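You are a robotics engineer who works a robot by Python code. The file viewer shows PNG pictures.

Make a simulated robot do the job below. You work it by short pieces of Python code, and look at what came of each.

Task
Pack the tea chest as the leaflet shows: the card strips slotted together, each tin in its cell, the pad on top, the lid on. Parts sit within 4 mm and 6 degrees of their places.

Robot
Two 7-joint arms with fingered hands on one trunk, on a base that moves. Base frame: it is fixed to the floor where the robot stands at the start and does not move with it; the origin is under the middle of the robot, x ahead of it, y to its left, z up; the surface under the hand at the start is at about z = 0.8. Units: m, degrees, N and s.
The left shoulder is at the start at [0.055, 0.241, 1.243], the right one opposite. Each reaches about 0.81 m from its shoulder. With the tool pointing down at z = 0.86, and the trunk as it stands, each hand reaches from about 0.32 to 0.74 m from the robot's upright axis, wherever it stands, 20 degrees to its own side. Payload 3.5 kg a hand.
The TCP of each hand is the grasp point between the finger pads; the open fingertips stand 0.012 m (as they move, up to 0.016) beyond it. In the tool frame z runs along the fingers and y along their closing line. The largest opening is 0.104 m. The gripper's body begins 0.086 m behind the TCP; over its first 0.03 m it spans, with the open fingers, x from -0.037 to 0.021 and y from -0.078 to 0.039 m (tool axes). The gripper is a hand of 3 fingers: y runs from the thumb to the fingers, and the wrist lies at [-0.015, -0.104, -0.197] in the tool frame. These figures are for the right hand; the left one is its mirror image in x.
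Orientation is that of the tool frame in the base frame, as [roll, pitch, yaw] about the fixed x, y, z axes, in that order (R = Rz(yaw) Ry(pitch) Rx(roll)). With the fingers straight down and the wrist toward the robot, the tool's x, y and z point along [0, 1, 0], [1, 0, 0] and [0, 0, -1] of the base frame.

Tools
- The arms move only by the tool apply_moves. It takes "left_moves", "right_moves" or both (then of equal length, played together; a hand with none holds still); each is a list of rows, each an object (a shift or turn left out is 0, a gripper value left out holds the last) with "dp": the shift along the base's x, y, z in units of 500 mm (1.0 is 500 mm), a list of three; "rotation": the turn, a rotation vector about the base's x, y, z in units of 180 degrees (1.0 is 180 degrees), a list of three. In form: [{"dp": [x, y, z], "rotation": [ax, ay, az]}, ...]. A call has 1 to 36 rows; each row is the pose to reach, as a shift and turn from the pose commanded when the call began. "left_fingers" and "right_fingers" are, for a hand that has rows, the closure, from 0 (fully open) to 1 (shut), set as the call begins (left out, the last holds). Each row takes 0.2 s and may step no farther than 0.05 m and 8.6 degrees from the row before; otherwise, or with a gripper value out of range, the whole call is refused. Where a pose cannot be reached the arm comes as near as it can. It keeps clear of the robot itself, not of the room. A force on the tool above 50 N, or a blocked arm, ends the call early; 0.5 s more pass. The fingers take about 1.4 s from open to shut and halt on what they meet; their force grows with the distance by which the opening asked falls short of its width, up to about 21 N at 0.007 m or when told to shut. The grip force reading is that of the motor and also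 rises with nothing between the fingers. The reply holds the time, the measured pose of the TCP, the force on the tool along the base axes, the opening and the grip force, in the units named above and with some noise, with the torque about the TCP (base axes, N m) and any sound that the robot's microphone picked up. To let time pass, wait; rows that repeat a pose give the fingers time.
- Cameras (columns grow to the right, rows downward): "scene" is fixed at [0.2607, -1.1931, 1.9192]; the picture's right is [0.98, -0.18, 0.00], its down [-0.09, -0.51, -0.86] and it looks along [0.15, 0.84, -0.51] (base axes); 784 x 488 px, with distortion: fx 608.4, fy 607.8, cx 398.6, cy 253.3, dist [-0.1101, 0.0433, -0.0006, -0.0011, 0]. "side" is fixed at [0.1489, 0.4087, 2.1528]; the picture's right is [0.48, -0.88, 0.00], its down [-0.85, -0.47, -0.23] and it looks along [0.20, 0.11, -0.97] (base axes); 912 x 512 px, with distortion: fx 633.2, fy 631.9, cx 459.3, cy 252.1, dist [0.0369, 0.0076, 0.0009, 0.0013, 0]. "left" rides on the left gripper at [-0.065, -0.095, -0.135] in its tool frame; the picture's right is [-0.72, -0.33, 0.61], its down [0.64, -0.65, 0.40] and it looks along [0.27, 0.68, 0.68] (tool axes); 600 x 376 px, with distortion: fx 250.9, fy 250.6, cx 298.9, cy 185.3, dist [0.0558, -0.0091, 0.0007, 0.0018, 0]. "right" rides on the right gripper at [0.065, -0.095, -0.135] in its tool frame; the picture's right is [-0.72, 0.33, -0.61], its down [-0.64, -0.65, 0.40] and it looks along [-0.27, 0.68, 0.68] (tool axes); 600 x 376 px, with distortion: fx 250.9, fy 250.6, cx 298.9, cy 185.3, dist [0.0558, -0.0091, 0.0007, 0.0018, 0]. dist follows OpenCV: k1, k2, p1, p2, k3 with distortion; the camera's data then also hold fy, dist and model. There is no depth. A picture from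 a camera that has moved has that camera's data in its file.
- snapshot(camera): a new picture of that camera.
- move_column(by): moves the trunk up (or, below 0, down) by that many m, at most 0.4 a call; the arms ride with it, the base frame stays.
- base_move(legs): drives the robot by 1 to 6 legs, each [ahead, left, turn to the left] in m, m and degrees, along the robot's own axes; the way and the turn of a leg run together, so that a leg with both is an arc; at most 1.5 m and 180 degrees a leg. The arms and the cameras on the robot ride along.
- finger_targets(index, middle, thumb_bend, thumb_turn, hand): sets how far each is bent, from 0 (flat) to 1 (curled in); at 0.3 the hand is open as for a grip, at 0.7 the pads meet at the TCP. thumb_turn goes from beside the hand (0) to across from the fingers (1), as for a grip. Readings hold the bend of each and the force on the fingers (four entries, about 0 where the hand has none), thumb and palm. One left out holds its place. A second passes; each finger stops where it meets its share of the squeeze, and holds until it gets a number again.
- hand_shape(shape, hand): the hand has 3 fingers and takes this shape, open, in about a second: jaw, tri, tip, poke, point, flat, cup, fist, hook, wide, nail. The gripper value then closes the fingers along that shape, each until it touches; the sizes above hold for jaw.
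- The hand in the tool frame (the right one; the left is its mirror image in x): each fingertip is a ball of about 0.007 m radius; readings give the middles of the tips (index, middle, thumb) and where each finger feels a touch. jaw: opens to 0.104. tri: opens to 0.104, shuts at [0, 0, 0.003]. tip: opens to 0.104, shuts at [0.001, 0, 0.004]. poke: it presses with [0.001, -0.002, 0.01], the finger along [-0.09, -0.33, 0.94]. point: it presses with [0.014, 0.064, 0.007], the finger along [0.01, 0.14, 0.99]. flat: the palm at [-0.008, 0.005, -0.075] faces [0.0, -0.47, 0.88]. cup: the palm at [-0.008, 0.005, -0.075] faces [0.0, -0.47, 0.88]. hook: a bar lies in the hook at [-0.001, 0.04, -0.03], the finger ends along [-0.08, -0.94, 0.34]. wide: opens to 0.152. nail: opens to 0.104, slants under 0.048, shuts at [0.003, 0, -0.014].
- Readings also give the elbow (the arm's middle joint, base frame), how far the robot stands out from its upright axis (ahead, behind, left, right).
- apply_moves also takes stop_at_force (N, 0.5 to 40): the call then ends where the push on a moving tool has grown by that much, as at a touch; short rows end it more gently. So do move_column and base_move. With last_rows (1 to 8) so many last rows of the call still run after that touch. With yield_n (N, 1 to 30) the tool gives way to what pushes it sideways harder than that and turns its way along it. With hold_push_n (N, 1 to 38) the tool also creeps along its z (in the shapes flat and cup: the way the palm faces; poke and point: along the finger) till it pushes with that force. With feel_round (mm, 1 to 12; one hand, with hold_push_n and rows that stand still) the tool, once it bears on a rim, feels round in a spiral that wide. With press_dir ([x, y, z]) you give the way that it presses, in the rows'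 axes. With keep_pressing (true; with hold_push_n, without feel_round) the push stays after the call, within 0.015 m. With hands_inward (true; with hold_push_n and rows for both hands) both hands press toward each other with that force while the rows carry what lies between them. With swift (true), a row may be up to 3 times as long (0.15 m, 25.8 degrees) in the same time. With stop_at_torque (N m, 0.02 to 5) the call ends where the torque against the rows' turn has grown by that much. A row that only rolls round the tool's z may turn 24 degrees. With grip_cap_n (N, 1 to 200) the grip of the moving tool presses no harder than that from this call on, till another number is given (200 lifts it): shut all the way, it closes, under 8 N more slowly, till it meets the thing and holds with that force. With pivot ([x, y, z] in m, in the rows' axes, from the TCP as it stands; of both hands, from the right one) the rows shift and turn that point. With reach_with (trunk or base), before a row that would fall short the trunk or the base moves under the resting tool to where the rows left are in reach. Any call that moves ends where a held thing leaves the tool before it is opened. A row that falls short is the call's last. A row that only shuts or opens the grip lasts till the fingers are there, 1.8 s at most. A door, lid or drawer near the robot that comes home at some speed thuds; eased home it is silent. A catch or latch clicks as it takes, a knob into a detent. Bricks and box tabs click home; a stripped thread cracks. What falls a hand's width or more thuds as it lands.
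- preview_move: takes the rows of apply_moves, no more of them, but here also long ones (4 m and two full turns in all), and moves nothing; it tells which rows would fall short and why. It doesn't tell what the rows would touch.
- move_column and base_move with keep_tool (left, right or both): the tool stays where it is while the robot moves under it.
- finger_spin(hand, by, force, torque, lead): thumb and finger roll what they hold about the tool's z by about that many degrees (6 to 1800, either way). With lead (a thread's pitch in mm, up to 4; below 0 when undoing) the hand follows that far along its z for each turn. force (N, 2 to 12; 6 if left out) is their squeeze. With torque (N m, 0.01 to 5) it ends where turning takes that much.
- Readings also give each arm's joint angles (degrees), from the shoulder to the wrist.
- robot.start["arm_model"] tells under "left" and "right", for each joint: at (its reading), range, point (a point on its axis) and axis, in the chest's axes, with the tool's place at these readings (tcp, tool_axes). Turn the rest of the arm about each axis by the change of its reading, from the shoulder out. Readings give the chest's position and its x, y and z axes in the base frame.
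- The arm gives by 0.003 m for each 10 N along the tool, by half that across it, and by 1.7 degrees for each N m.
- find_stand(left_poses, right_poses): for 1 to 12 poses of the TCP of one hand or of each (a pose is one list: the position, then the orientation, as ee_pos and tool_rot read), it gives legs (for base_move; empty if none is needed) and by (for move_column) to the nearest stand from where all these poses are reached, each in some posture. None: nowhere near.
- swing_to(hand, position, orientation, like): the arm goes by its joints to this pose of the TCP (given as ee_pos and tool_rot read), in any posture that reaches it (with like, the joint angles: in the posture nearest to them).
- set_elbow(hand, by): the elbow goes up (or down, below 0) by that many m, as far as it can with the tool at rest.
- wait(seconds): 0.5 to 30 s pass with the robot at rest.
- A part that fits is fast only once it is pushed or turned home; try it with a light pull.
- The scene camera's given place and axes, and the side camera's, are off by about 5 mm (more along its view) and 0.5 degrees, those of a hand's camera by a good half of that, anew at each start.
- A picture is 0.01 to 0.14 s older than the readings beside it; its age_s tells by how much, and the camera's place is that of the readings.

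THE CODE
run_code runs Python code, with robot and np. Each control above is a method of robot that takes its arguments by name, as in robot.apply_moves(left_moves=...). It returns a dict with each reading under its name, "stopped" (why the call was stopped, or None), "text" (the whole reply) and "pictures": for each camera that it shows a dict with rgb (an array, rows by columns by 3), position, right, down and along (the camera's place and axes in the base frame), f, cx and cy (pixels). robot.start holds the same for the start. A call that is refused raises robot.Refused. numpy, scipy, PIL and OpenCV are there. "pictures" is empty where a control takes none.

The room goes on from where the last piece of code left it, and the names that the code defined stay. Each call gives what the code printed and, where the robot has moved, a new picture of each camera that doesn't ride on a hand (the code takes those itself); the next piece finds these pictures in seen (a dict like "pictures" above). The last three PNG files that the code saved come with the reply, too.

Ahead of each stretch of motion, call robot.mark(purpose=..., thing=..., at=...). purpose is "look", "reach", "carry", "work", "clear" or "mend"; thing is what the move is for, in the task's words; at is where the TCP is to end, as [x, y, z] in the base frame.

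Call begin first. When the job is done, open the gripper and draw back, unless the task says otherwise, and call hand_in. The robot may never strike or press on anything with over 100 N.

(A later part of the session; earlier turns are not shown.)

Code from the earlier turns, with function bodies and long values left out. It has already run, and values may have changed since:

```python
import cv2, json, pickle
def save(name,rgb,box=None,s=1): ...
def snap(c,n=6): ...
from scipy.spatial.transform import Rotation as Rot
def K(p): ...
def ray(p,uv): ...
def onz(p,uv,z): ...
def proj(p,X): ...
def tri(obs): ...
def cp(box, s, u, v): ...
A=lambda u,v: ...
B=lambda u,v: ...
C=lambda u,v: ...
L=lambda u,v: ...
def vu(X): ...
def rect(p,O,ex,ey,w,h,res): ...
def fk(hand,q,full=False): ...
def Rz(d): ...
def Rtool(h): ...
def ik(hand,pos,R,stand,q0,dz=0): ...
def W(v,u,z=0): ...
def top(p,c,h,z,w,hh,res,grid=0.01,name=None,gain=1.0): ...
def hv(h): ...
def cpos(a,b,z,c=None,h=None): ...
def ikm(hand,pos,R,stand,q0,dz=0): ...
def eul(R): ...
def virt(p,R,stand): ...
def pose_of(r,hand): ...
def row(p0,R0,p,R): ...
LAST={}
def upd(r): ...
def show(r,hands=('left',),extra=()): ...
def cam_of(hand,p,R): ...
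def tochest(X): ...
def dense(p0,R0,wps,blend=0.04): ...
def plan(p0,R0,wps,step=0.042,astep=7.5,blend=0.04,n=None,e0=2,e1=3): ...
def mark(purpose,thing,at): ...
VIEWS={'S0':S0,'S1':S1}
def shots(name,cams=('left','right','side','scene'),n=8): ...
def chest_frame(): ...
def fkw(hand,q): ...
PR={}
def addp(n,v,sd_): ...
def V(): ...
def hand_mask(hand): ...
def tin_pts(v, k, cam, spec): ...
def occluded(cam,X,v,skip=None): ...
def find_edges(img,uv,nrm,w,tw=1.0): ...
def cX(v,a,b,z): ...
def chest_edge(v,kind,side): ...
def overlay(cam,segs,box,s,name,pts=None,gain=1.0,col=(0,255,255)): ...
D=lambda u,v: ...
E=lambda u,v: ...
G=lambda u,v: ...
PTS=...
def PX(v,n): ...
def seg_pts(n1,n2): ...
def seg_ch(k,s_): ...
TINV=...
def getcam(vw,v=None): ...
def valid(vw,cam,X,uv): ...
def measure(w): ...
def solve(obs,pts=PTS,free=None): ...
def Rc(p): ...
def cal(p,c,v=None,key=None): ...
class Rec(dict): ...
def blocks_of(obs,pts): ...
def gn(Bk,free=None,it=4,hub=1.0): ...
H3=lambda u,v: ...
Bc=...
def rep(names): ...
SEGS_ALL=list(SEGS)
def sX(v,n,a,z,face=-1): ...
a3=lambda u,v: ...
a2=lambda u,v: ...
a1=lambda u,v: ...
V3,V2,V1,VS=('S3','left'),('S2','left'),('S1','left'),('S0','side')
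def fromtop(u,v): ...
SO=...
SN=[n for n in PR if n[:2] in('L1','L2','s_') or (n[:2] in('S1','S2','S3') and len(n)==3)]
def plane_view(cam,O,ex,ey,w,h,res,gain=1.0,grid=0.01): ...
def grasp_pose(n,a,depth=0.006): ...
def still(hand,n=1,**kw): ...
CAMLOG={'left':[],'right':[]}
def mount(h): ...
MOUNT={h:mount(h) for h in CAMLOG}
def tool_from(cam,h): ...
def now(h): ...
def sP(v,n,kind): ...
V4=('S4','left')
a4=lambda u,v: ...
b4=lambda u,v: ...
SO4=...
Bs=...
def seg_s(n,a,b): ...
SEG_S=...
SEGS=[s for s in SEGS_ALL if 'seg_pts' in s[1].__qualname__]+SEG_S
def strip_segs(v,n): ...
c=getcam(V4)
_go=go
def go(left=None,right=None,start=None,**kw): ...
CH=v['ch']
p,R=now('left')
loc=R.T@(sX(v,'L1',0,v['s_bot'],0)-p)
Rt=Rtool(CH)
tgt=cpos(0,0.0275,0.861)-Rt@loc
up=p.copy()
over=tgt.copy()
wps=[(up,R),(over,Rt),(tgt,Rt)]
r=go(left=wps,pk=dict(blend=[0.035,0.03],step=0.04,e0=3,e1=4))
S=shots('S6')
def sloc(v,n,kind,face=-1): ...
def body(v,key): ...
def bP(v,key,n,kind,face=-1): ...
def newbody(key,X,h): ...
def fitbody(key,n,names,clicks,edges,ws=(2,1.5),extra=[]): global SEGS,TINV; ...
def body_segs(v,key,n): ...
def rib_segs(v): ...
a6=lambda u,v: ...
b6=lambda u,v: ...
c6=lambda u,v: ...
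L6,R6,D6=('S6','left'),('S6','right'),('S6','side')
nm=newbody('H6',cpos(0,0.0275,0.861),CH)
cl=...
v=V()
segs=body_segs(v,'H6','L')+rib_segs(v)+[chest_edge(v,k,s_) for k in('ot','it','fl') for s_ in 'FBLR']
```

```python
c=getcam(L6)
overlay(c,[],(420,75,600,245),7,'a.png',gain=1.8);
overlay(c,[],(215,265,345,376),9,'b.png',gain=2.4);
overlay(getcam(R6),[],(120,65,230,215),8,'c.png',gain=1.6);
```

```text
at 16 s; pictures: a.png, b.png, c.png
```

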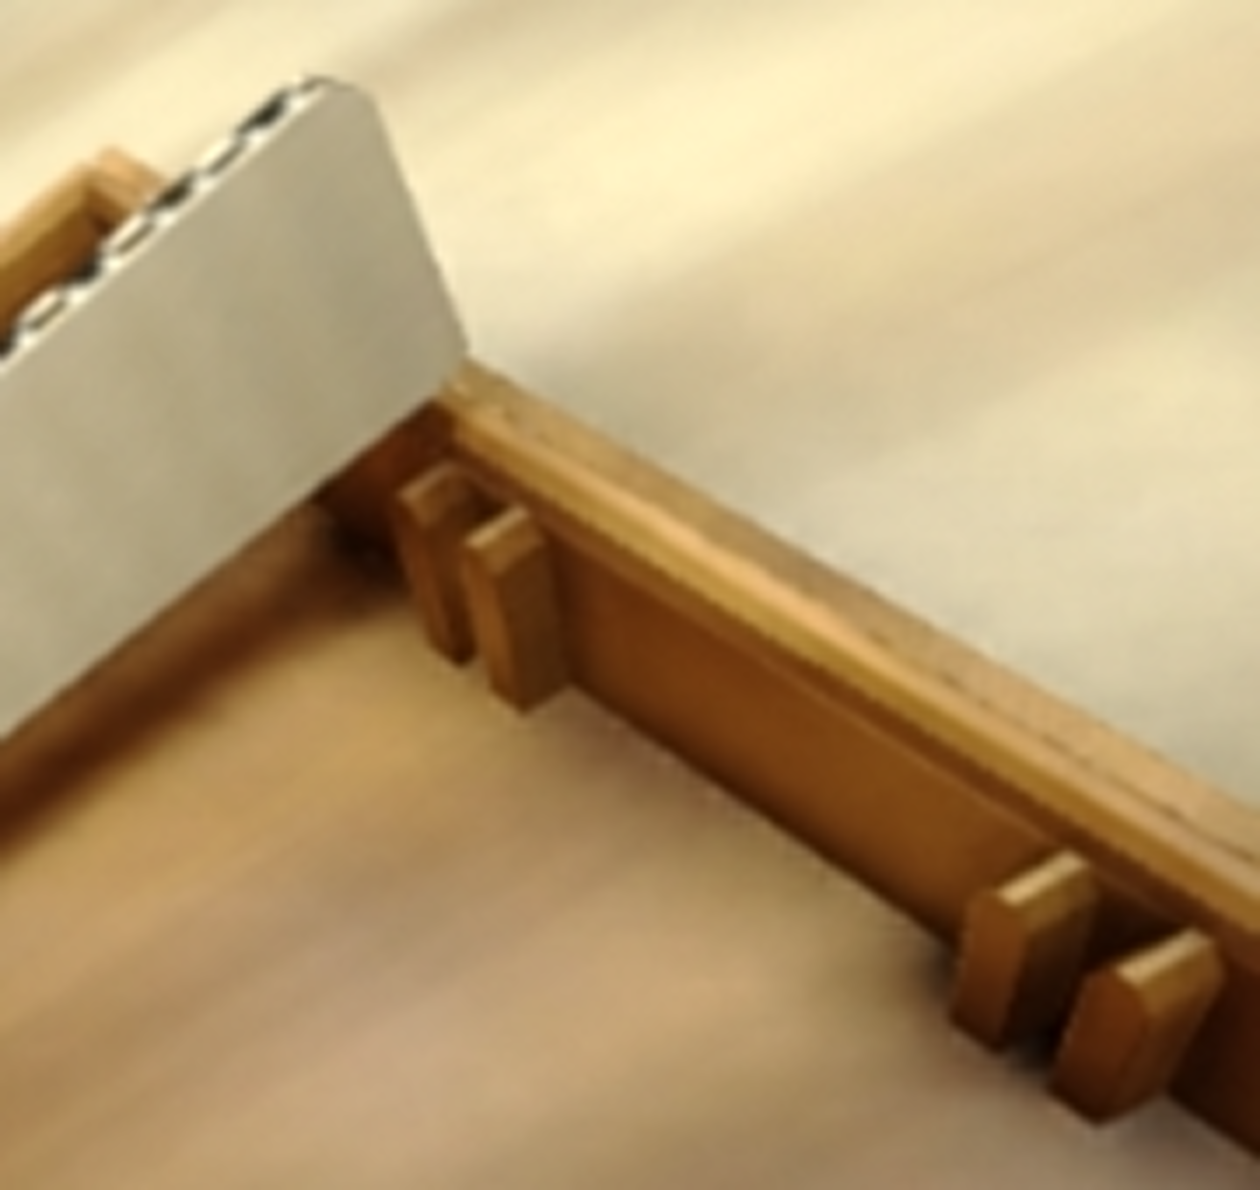

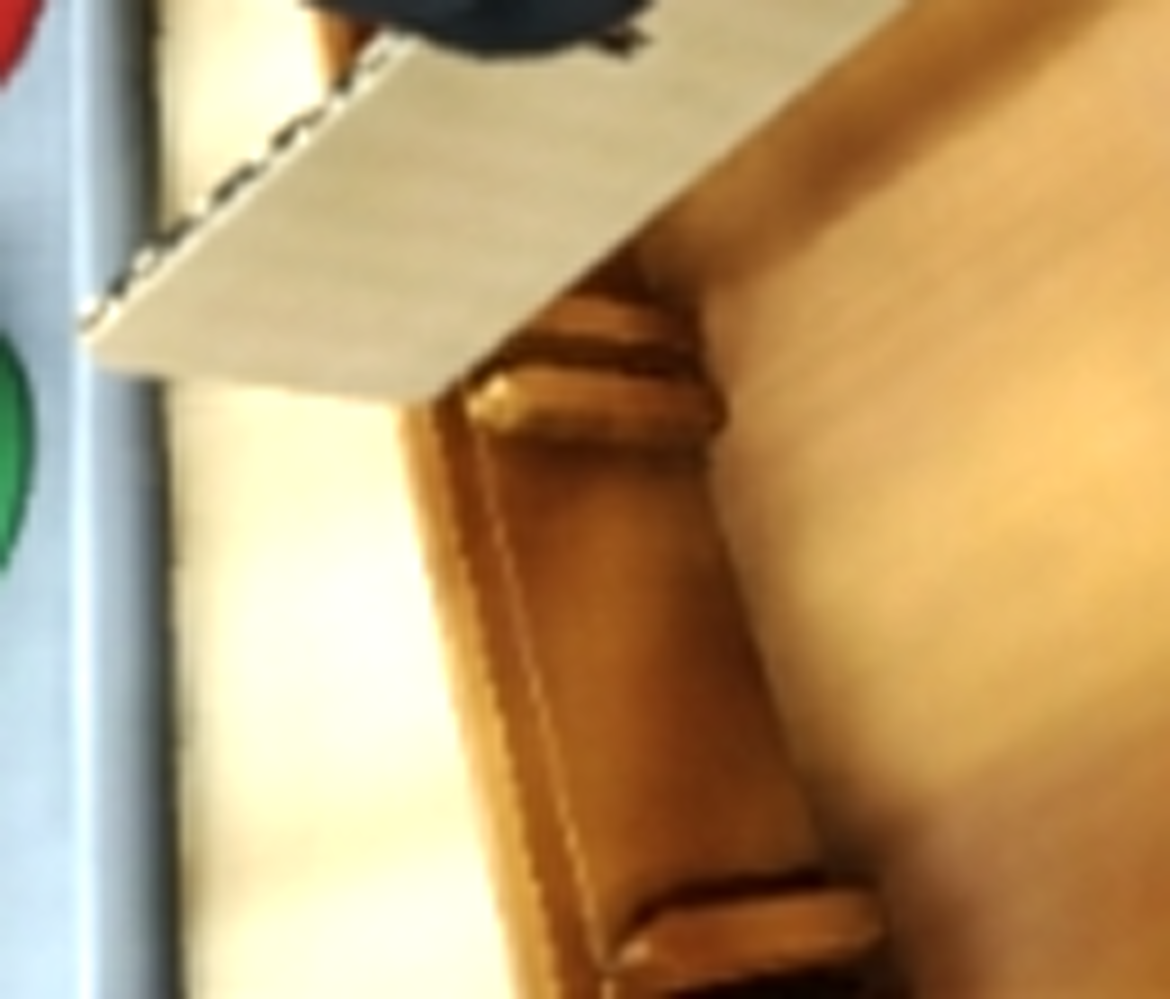

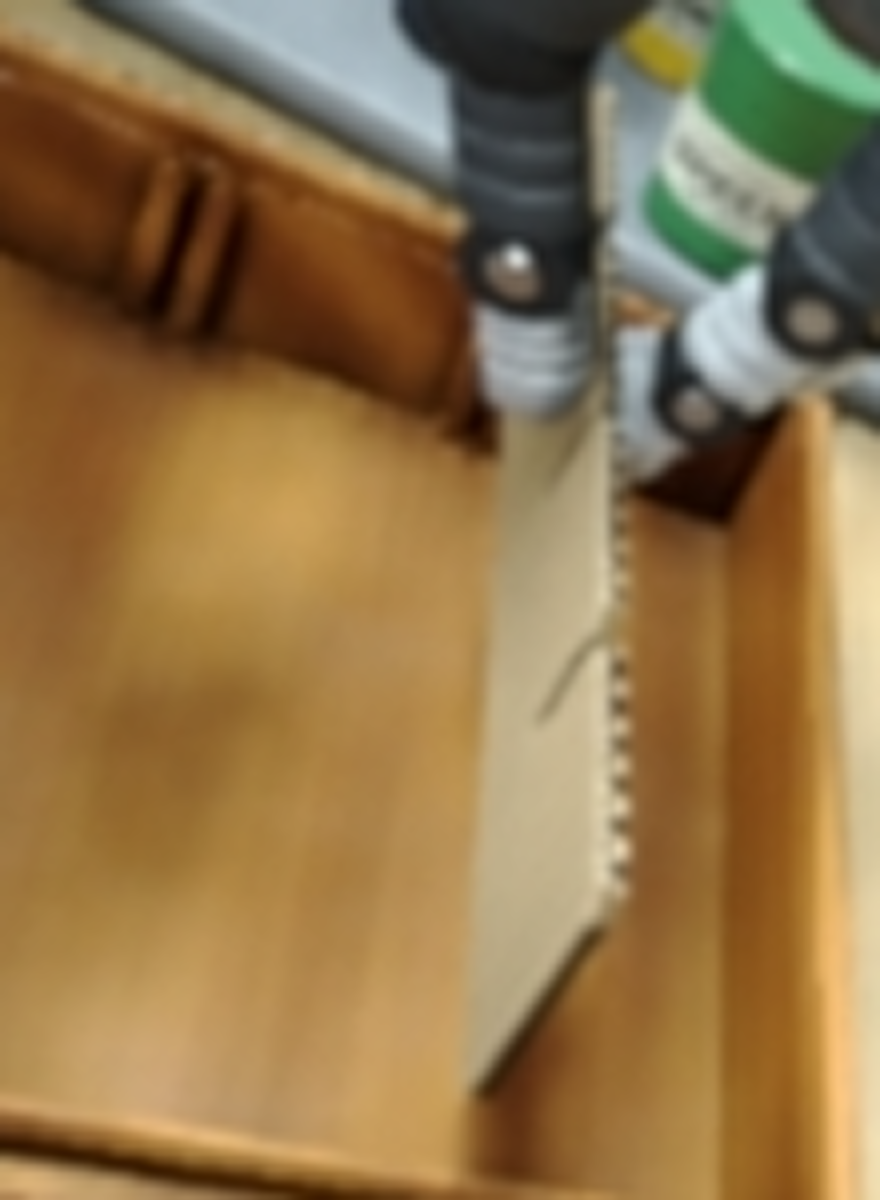

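```python
addp('r_pr',0.006,0.002); addp('r_o',0.0042,0.001); addp('r_t',0.002,0.0007); addp('r_z',0.843,0.006); addp('s_chv',0.004,0.002)
def sloc(v,n,kind,face=-1):
    HL=v['s_LL'] if n=='L' else v['s_SL']; ch=v['s_ch']; Hh=v['s_top']-v['s_bot']; y=face*v['s_t']/2
    if isinstance(kind,str):
        sg=1 if kind[1]=='R' else -1; top=kind[0]=='T'; z=Hh if top else 0; dz=-v['s_chv'] if top else v['s_chv']; m=kind[2:]
        if m=='c': y=0
        a,z={'':(HL-ch*0.4,z+dz*0.4),'c':(HL-ch*0.4,z+dz*0.4),'e':(HL,z+dz),'t':(HL-ch,z)}[m]
        return np.array([sg*a,y,z])
    if isinstance(kind,tuple): return np.array([kind[0]*v['s_p']+kind[1]*(v['s_sw']+ch),y,Hh if n=='L' else 0])
    return np.array([kind*v['s_p'],y,(v['s_mid'] if n=='L' else v['s_mid2'])-v['s_bot']])
def sP(v,n,kind):
    l=sloc(v,n[0],kind); return sX(v,n,l[0],l[2]+v['s_bot'],-1 if l[1]<0 else 0)
def rib(v,sa,sb,so,what):
    b=sb*v['s_p']/2+so*v['r_o']; ai=sa*(v['cia']-v['r_pr']); aw=sa*v['cia']
    return {'ri':lambda:cX(v,ai,b,v['r_z']),'rw':lambda:cX(v,aw,b,v['r_z']),'rc':lambda:cX(v,(ai+aw)/2,b,v['r_z']),'fif':lambda:cX(v,ai,b-v['r_t'],v['cfz']),'fib':lambda:cX(v,ai,b+v['r_t'],v['cfz']),'fwf':lambda:cX(v,aw,b-v['r_t'],v['cfz'])}[what]()
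e6=lambda u,v:cp((420,75),7,u,v); f6=lambda u,v:cp((215,265),9,u,v); g6=lambda u,v:cp((120,65),8,u,v); h1=lambda u,v:cp((0,215),5,u,v)
R1=('S1','right'); R3=('S3','right')
RO=[(L6,(1,1,1,'ri'),e6(404,493)),(L6,(1,1,1,'rw'),e6(447,466)),(L6,(1,1,1,'fif'),e6(461,665)),(L6,(1,1,-1,'ri'),e6(472,543)),(L6,(1,1,-1,'rw'),e6(521,510)),(L6,(1,1,-1,'fif'),e6(523,714)),(L6,(1,1,-1,'fwf'),e6(573,680)),
(L6,(1,-1,1,'ri'),e6(1005,899)),(L6,(1,-1,1,'rw'),e6(1069,856)),(L6,(1,-1,1,'fib'),e6(950,1017)),(L6,(1,-1,1,'fif'),e6(1000,1050)),(L6,(1,-1,-1,'ri'),e6(1125,977)),(L6,(1,-1,-1,'rw'),e6(1196,934)),(L6,(1,-1,-1,'fib'),e6(1050,1087)),(L6,(1,-1,-1,'fif'),e6(1100,1123)),(L6,(1,-1,-1,'fwf'),e6(1169,1087)),
(L6,(-1,1,-1,'ri'),f6(500,380)),(L6,(-1,1,-1,'rw'),f6(470,405)),(L6,(-1,1,-1,'fif'),f6(722,415)),(L6,(-1,-1,1,'ri'),f6(640,945)),(L6,(-1,-1,1,'rw'),f6(612,968)),
(R6,(-1,-1,-1,'rc'),g6(175,160)),(R6,(-1,-1,1,'rc'),g6(212,170)),(R3,(-1,1,-1,'rc'),H3(916,284)),(R3,(-1,1,1,'rc'),H3(940,294)),
(R1,(1,1,1,'rc'),h1(1056,445)),(R1,(1,1,-1,'rc'),h1(1055,480)),(R1,(1,-1,1,'rc'),h1(1015,702)),(R1,(1,-1,-1,'rc'),h1(1010,743))]
Br=[(lambda v,vw=vw,k=k,uv=uv:(proj(getcam(vw,v),rib(v,*k))-uv)/0.7,(vw,k)) for vw,k,uv in RO]
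Br.append((lambda v:(proj(getcam(L6,v),cX(v,v['ca'],v['cb'],v['cz']))-e6(110,145))/0.7,('corner',)))
cl=[(L6,k,e6(*uv),0.7) for k,uv in [('TRt',(340,84)),('TRe',(375,101)),('BRe',(469,352)),('BRt',(447,388))]]+[(L6,k,a6(*uv),0.7) for k,uv in [(1,(886,405)),((1,1),(857,324)),((1,-1),(809,363)),(0,(632,621)),((0,1),(588,562))]]+[(L6,k,f6(*uv),0.7) for k,uv in [(-1,(640,48)),('TL',(88,347)),('BL',(422,402))]]
cl+=[(R6,k,g6(*uv),0.8) for k,uv in [('TRe',(598,925)),('BRe',(470,1088)),('TLc',(602,85)),(1,(538,722))]]+[(D6,'TRc',c6(998,438),0.7),(D6,'TLc',c6(160,503),0.7)]
B6=fitbody('H6','L',nm,cl,[(L6,'BLt','BRt',0.02,0.98,-1),(L6,'TRe','BRe',0.1,0.9,-1),(L6,'TLe','BLe',0.1,0.8,-1),(R6,'BLt','BRt',0.45,0.98,-1)])
for n in PR:
    if n[0]=='S' and ('left_' in n or 'right_' in n): PR[n][2]=0.00015 if '_t' in n else 0.04
gn(Br+Bc,[n for n in PR if n[0]=='c' or n[:2]=='r_'],it=3)
SEGS=[s for s in SEGS_ALL if 'seg_pts' in s[1].__qualname__]+SEG_S+[(L6,seg_ch('fl','R'),0.4,0.58),(L6,seg_ch('ot','R'),0.4,0.65),(R3,seg_ch('fl','B'),0.05,0.7),(R3,seg_ch('fl','L'),0.1,0.95),(R1,seg_ch('fl','B'),0.05,0.95),(('S0','left'),seg_ch('fl','B'),0.1,0.95),(('S3','side'),seg_ch('fl','B'),0.05,0.95),(('S3','side'),seg_ch('fl','L'),0.05,0.95),(L6,seg_pts('lfBL','lfBR'),0.02,0.98)]
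TINV.append((L6,['g1','r2']))
for w in (1.5,1.5):
    obs=measure(w); Bk=blocks_of(obs,PTS)+Bc+Bs+Br+B6; sdv,cost=gn(Bk,it=2); print(w,len(obs),cost)
rep([n for n in PR if n.split('_')[0] in('side','left','right')]); rep([n for n in PR if n[0]=='c' or n[0]=='t' or n[:2]=='r_']); rep([n for n in PR if n in SN or n[:2]=='s_']); rep(nm)
v=V(); CH=v['ch']; CC=np.array([v['cx'],v['cy'],0])
for f,tag in Br+B6:
    if abs(np.median(f(v)))>1.3 or (len(f(v))==2 and abs(f(v)).max()>1.5): print(tag,f(v)[:2].round(1))
print('ends in chest',tochest([bP(v,'H6','L',k,0) for k in('BLt','BRt','TLt','TRt')]))
```

```text
click (('S6', 'left'), 'TRt') [-2.6  2.4]
  click (('S6', 'left'), 'BRe') [-0.8 -3.9]
  click (('S6', 'left'), (1, -1)) [0.4 1.9]
  click (('S6', 'left'), 'BL') [-2.7  0.3]
  click (('S6', 'right'), 'TRe') [-3.4  3.5]
  click (('S6', 'right'), 'BRe') [-0.8  2. ]
  click (('S6', 'right'), 'TLc') [0.  2.1]
  click (('S6', 'right'), 1) [-0.4  1.8]
  edges [('left', 23, -0.34), ('left', 40, -0.0), ('left', 34, 0.07), ('right', 24, 0.55)]
   H6X 0.3294±0.0001; H6Y 0.6316±0.0001; H6Z 0.8612±0.0002; H6H 32.7031±0.0943; H6Rx -5.4562±0.3586; H6Ry -2.5997±0.1883
1.5 116 248.80668227376935
1.5 116 244.99619432356138
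side_tx -0.0016±0.0017; side_rx -0.3848±0.1013; side_ty -0.0013±0.0024; side_ry -0.0998±0.0672; side_tz -0.0001±0.0017; side_rz -0.1526±0.0293; left_tx -0.0028±0.0010; left_rx -0.6538±0.0407; left_ty -0.0009±0.0009; left_ry 0.0545±0.0455; left_tz -0.0001±0.0011; left_rz -0.2567±0.0351; right_tx 0.0021±0.0012; right_rx -0.3646±0.0650; right_ty 0.0006±0.0009; right_ry -0.3186±0.0604; right_tz -0.0001±0.0010; right_rz -0.0820±0.0446
tin_top 0.8665±0.0017; tin_bot 0.8054±0.0017; tin_r 0.0227±0.0001; tin_rb 0.0221±0.0001; cx 0.3070±0.0004; cy 0.6204±0.0003; ch 31.3600±0.0609; ca 0.1174±0.0003; cb 0.0891±0.0005; cz 0.8477±0.0018; tz 0.8062±0.0025; cia 0.1087±0.0003; cib 0.0810±0.0002; ciz 0.8525±0.0021; cfz 0.8117±0.0017; r_pr 0.0047±0.0001; r_o 0.0040±0.0001; r_t 0.0020±0.0001; r_z 0.8467±0.0017
L1x 0.4252±0.0005; L1y 1.0777±0.0004; L1h 21.8006±0.1087; L1l 0.3919±0.4166; L2x 0.3965±0.0005; L2y 1.0661±0.0004; L2h 21.8921±0.0964; L2l 0.6576±0.3633; S1x 0.3678±0.0005; S1y 1.0545±0.0004; S1h 21.9515±0.1862; S1l 0.5722±0.5071; S2x 0.3394±0.0006; S2y 1.0426±0.0005; S2h 22.2132±0.2667; S2l 0.9818±1.0067; S3x 0.3115±0.0009; S3y 1.0315±0.0006; S3h 21.5807±0.5293; S3l 0.9289±0.9261; s_top 0.8452±0.0017; s_bot 0.8054±0.0017; s_LL 0.1080±0.0003; s_SL 0.0812±0.0003; s_p 0.0551±0.0002; s_mid 0.8262±0.0017; s_mid2 0.8228±0.0018; s_t 0.0030±0.0004; s_ch 0.0023±0.0002; s_sw 0.0022±0.0002; s_chv 0.0041±0.0004
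H6X 0.3298±0.0005; H6Y 0.6325±0.0004; H6Z 0.8625±0.0017; H6H 32.6672±0.0993; H6Rx -4.5487±0.4815; H6Ry -2.7738±0.1788
(('S6', 'left'), (1, -1, -1, 'fwf')) [-2.3  1. ]
(('S6', 'right'), (-1, -1, 1, 'rc')) [2.5 1.8]
(('S1', 'right'), (1, 1, 1, 'rc')) [ 2.7 -0.3]
(('S6', 'left'), 'TRt') [-1.7  0.7]
(('S6', 'left'), 'BRe') [-0.8 -3.4]
(('S6', 'left'), (1, -1)) [0.  1.6]
(('S6', 'left'), 'TL') [0.1 1.8]
(('S6', 'left'), 'BL') [-1.6  0.1]
(('S6', 'right'), 'TRe') [-2.7  1.1]
ends in chest [[-0.104   0.0231  0.8574]
 [ 0.1072  0.0283  0.8676]
 [-0.106   0.0262  0.897 ]
 [ 0.1052  0.0314  0.9072]]
at 16 s; pictures: none, as the robot has not moved
```

```python
def in_tool(key,view,hand='left'):
    o,Rb=body(V(),key); p,R=tool_from(VIEWS[view][hand],hand); return R.T@(o-p),R.T@Rb
def tool_for(rel,o,h): Rb=Rz(h-90); R=Rb@rel[1].T; return np.array(o)-R@rel[0],R
def held_now(rel,kinds=('BLt','BRt','TLt','TRt'),n='L'):
    p,R=now('left'); v=V(); return tochest([p+R@(rel[0]+rel[1]@sloc(v,n,k,0)) for k in kinds])
REL=in_tool('H6','S6')
t1=tool_for(REL,cpos(0,0.0275,0.8545),CH); print(t1[0],eul(t1[1]))
mark('carry','long card strip',tool_for(REL,cpos(0,0.0275,v['cfz']),CH)[0])
r=go(left=[t1],pk=dict(step=0.004,astep=2))
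show(r); print(held_now(REL))
S=shots('S7',('left','right','side'))
def held_segs(rel,view,n):
    p,R=tool_from(VIEWS[view]['left'],'left'); v=V(); f=lambda k:p+R@(rel[0]+rel[1]@sloc(v,n,k))
    return [(f(a),f(b)) for a,b in[('TLt','TRt'),('BLt','BRt'),('TLe','BLe'),('TRe','BRe')]]
segs=held_segs(REL,'S7','L')
overlay(getcam(('S7','left')),segs,(200,70,540,340),4,'a.png',gain=1.6);
overlay(getcam(('S7','right')),segs,(120,65,230,225),7,'b.png',gain=1.5);
```

```text
[0.3214 0.6487 0.8872] [176.0726356859882, -2.76923184559067, 120.10409005009073]
t 17.9 stopped: None
  left [0.3223, 0.6484, 0.8871] [175.8, -2.7, 120.3] F [0.2, 0.1, -0.1] T [0.01, 0.02, -0.03] w 0.0 gf 11.8 ff [7.6, 4.1, 0.0, 0.0, 11.6, 0.0]
   q [24.3, 5.7, -45.9, 111.8, -22.6, -105.6, 58.7] elb [0.0346, 0.7717, 0.962]
  # left joints allow a turn about the tool's z of: [260.0, -30.0]
[[-0.1055  0.0283  0.8542]
 [ 0.1059  0.0293  0.8551]
 [-0.1056  0.0281  0.894 ]
 [ 0.1058  0.0292  0.8948]]
at 18 s; pictures: scene, side, a.png, b.png
```

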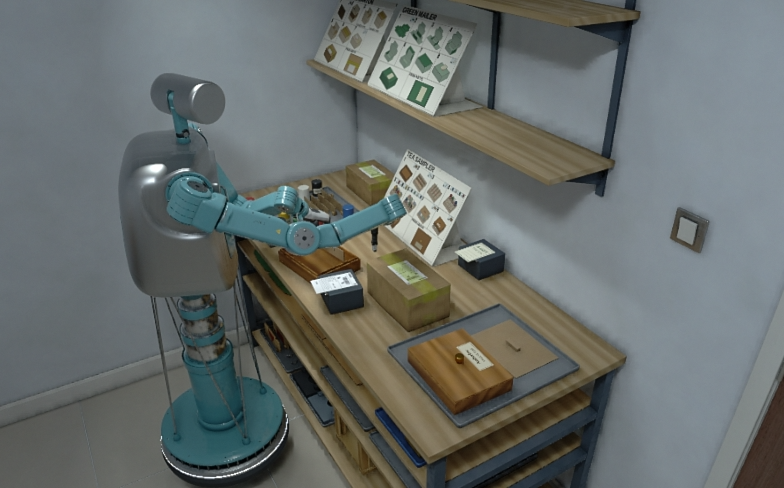

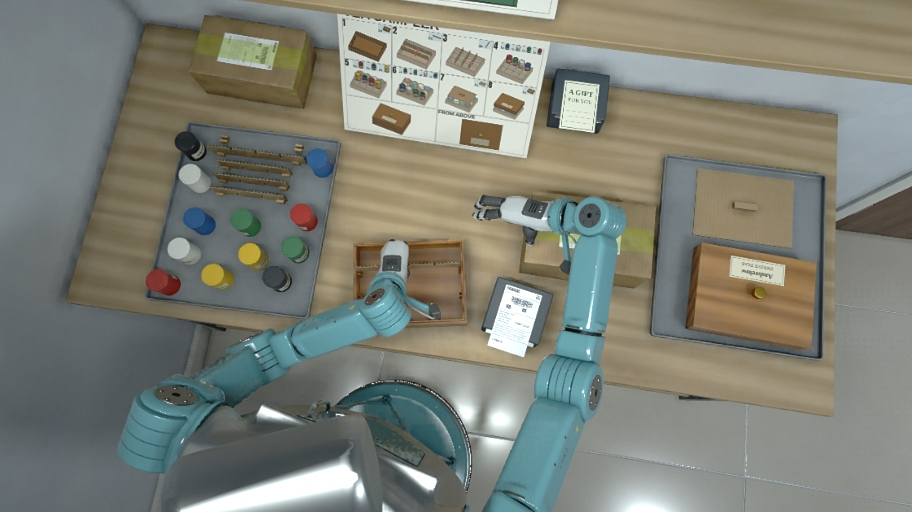

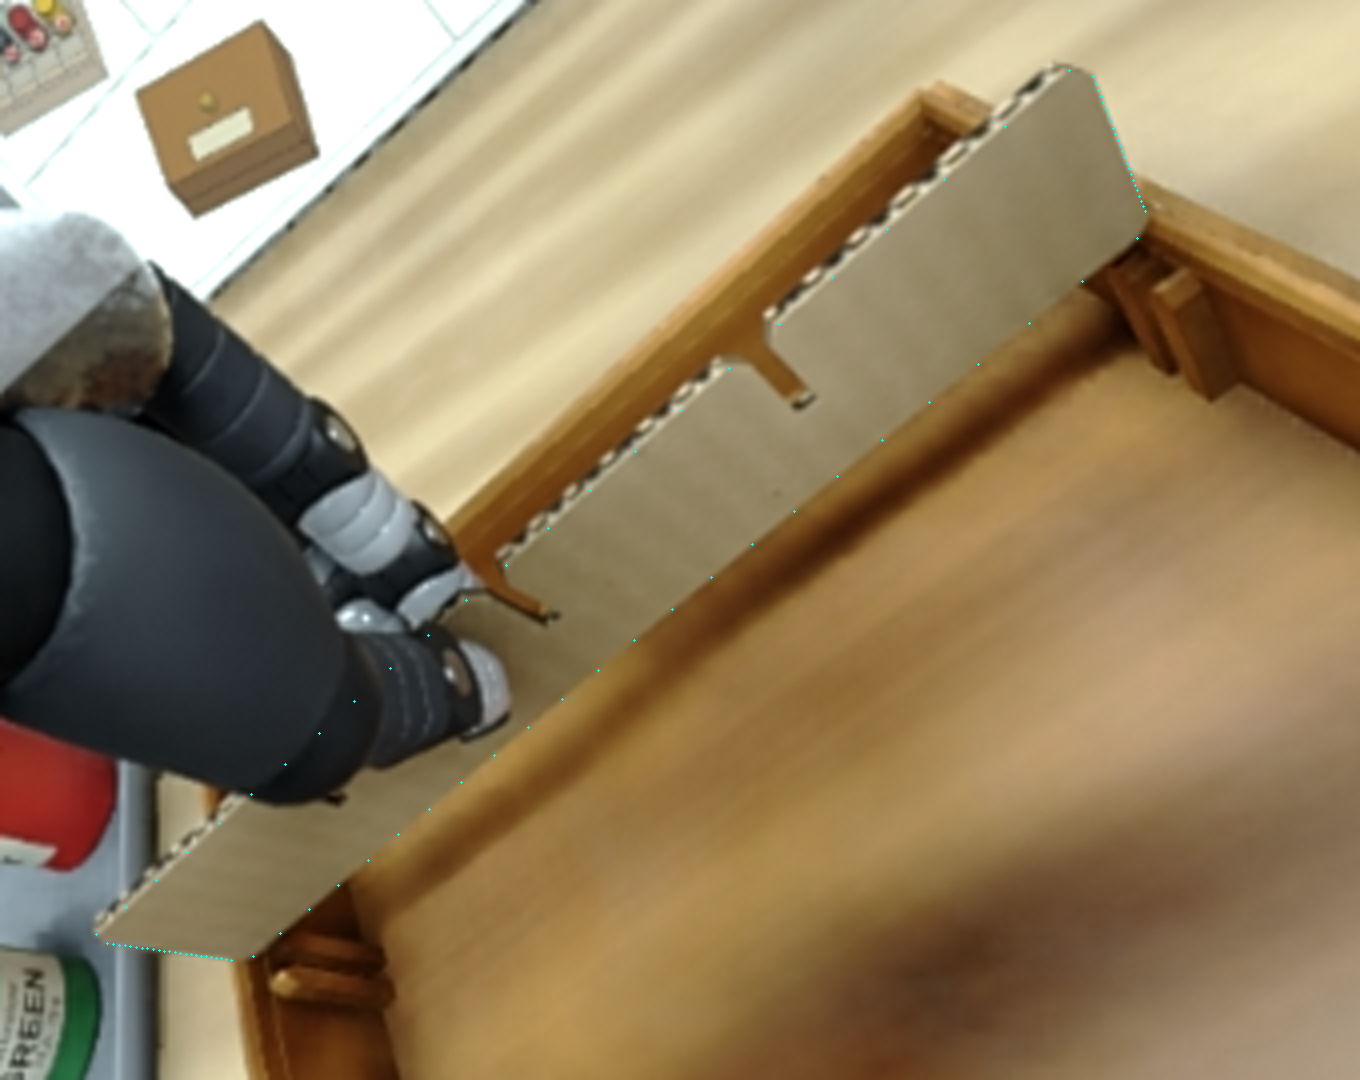

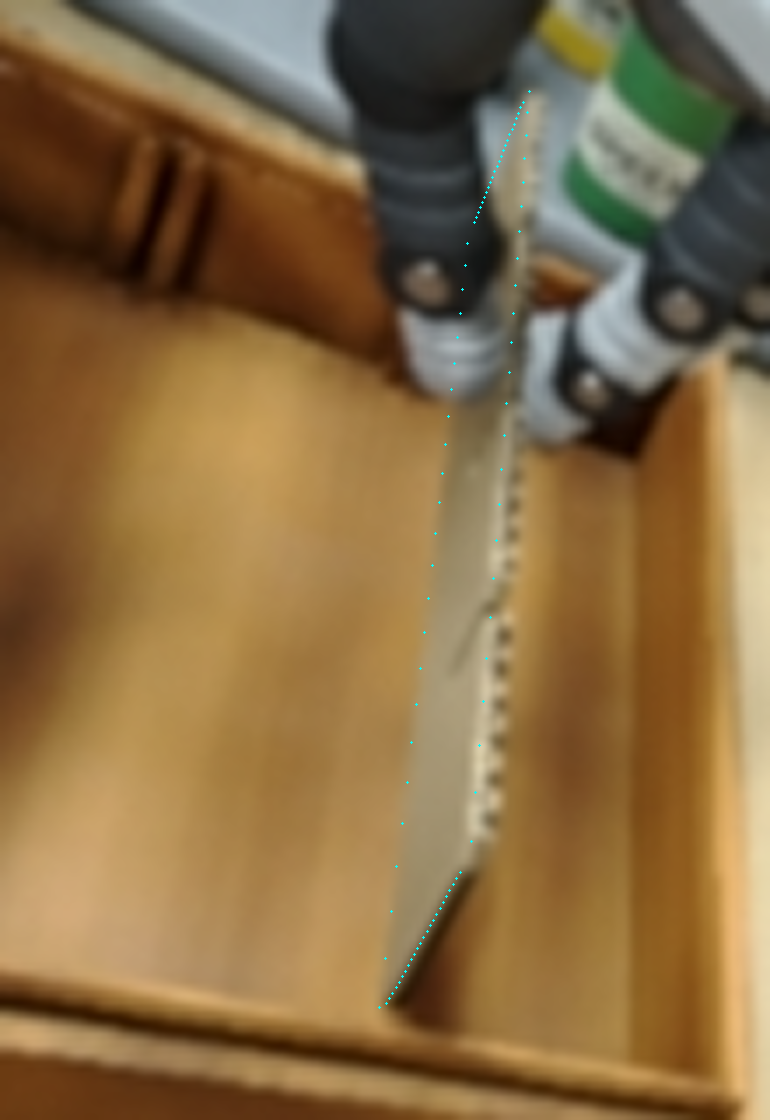

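```python
t1=tool_for(REL,cpos(0,0.0277,0.849),CH); t2=tool_for(REL,cpos(0,0.0277,v['cfz']-0.003),CH)
r=go(left=[t1,t2],pk=dict(step=0.005,astep=2,blend=0.002,e0=1,e1=1),stop_at_force=4)
show(r); print(held_now(REL))
S=shots('S8',('left','right','side'))
segs=held_segs(REL,'S8','L')
overlay(getcam(('S8','left')),segs,(200,70,540,340),4,'a.png',gain=1.6);
overlay(getcam(('S8','right')),segs,(120,65,230,225),7,'b.png',gain=1.5);
```

```text
t 19.9 stopped: stopped in row 8 (left hand): the force on the tool changed by as much as was asked; the commanded pose now lies on the row's line, as far along as the tool got
  left [0.3218, 0.6477, 0.8618] [176.0, -2.9, 120.1] F [-1.5, 1.3, -0.1] T [0.01, -0.01, -0.01] w 0.0 gf 12.5 ff [8.0, 3.7, 0.1, 0.0, 11.6, 0.1]
   q [22.3, 6.2, -46.2, 108.7, -23.1, -101.3, 60.5] elb [0.0237, 0.7727, 0.9588]
  # left joints allow a turn about the tool's z of: [260.0, -30.0]
  # stopped in row 8 (left hand): the force on the tool changed by as much as was asked; the commanded pose now lies on the row's line, as far along as the tool got
[[-0.1061  0.0295  0.83  ]
 [ 0.1053  0.0291  0.8298]
 [-0.1061  0.0294  0.8697]
 [ 0.1053  0.029   0.8695]]
at 20 s; pictures: scene, side, a.png, b.png
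```

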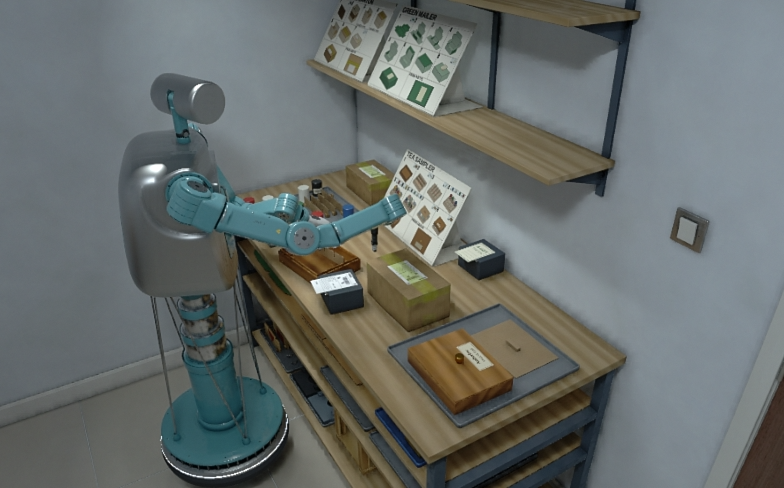

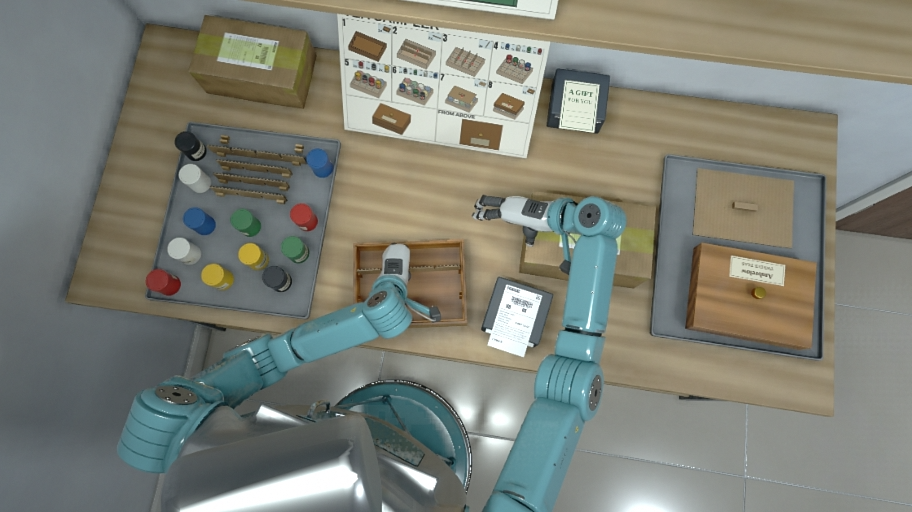

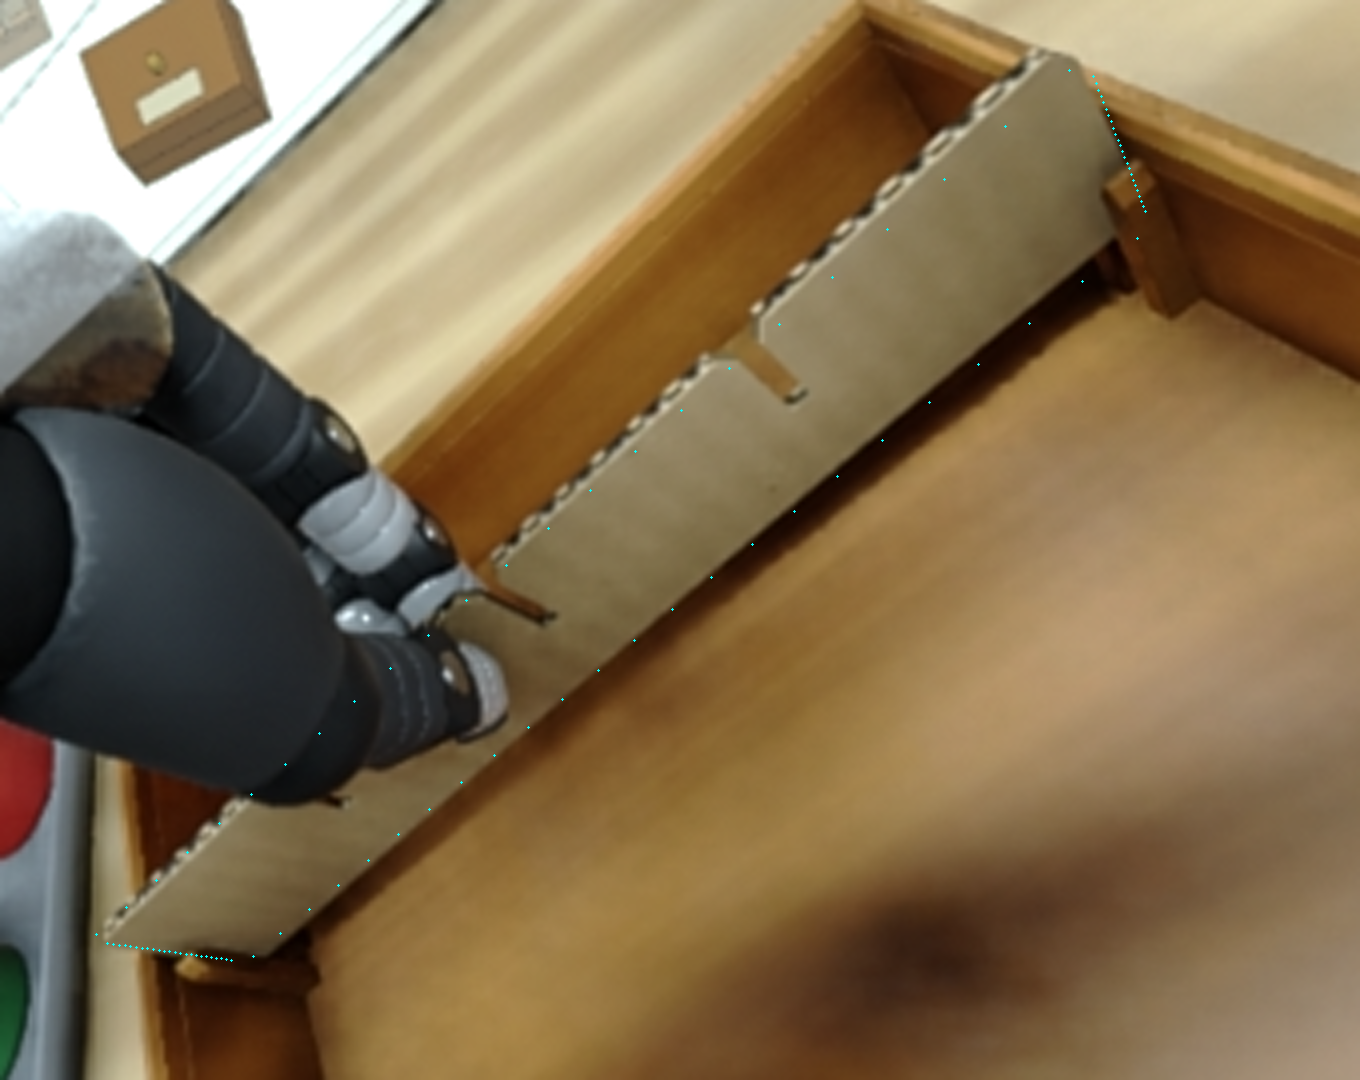

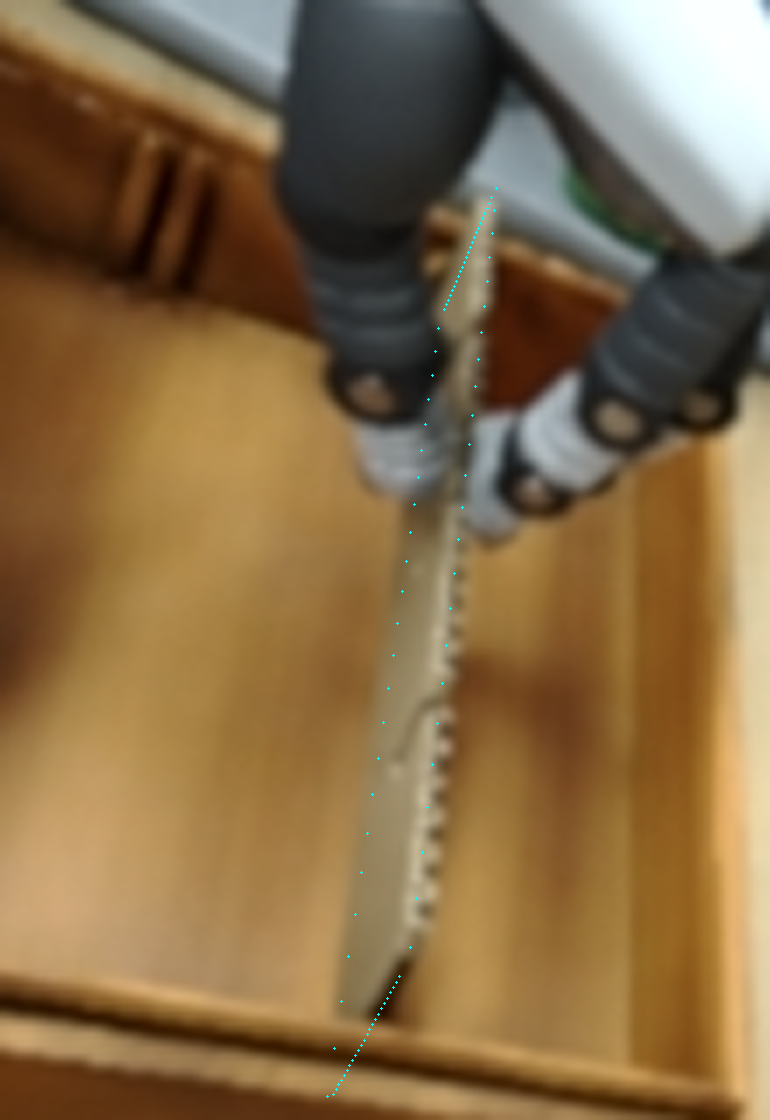

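```python
t1=tool_for(REL,cpos(0,0.0277,0.826),CH); t2=tool_for(REL,cpos(0,0.0277,v['cfz']-0.004),CH)
r=go(left=[t1,t2],pk=dict(step=0.004,astep=2,blend=0.002,e0=1,e1=1),stop_at_force=7)
show(r); print(held_now(REL))
S=shots('S9',('left','right','side'))
v=V()
def placed_segs(n,a,b,h,z=None):
    v=V(); o=cpos(a,b,v['cfz'] if z is None else z); Rb=Rz(h-90); f=lambda k:o+Rb@sloc(v,n,k)
    return [(f(x),f(y)) for x,y in[('TLt','TRt'),('BLt','BRt'),('TLe','BLe'),('TRe','BRe')]]
segs=placed_segs('L',0,0.0275,CH)
overlay(getcam(('S9','left')),segs,(200,70,540,340),4,'a.png',gain=1.6);
overlay(getcam(('S9','right')),segs,(120,65,230,225),7,'b.png',gain=1.5);
```

```text
t 22.1 stopped: stopped in row 7 (left hand): the force on the tool changed by as much as was asked; the commanded pose now lies on the row's line, as far along as the tool got
  left [0.3218, 0.6473, 0.8428] [176.0, -2.8, 120.1] F [0.3, 0.9, 1.5] T [0.04, -0.05, 0.01] w 0.0 gf 12.5 ff [8.2, 4.7, 0.1, 0.0, 11.9, 0.1]
   q [21.1, 6.4, -46.5, 106.1, -23.7, -98.1, 62.0] elb [0.0177, 0.773, 0.9556]
  # left joints allow a turn about the tool's z of: [260.0, -30.0]
  # stopped in row 7 (left hand): the force on the tool changed by as much as was asked; the commanded pose now lies on the row's line, as far along as the tool got
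[[-0.1044  0.0283  0.8113]
 [ 0.1071  0.0277  0.8108]
 [-0.1043  0.0282  0.851 ]
 [ 0.1072  0.0276  0.8505]]
at 22 s; pictures: scene, side, a.png, b.png
```

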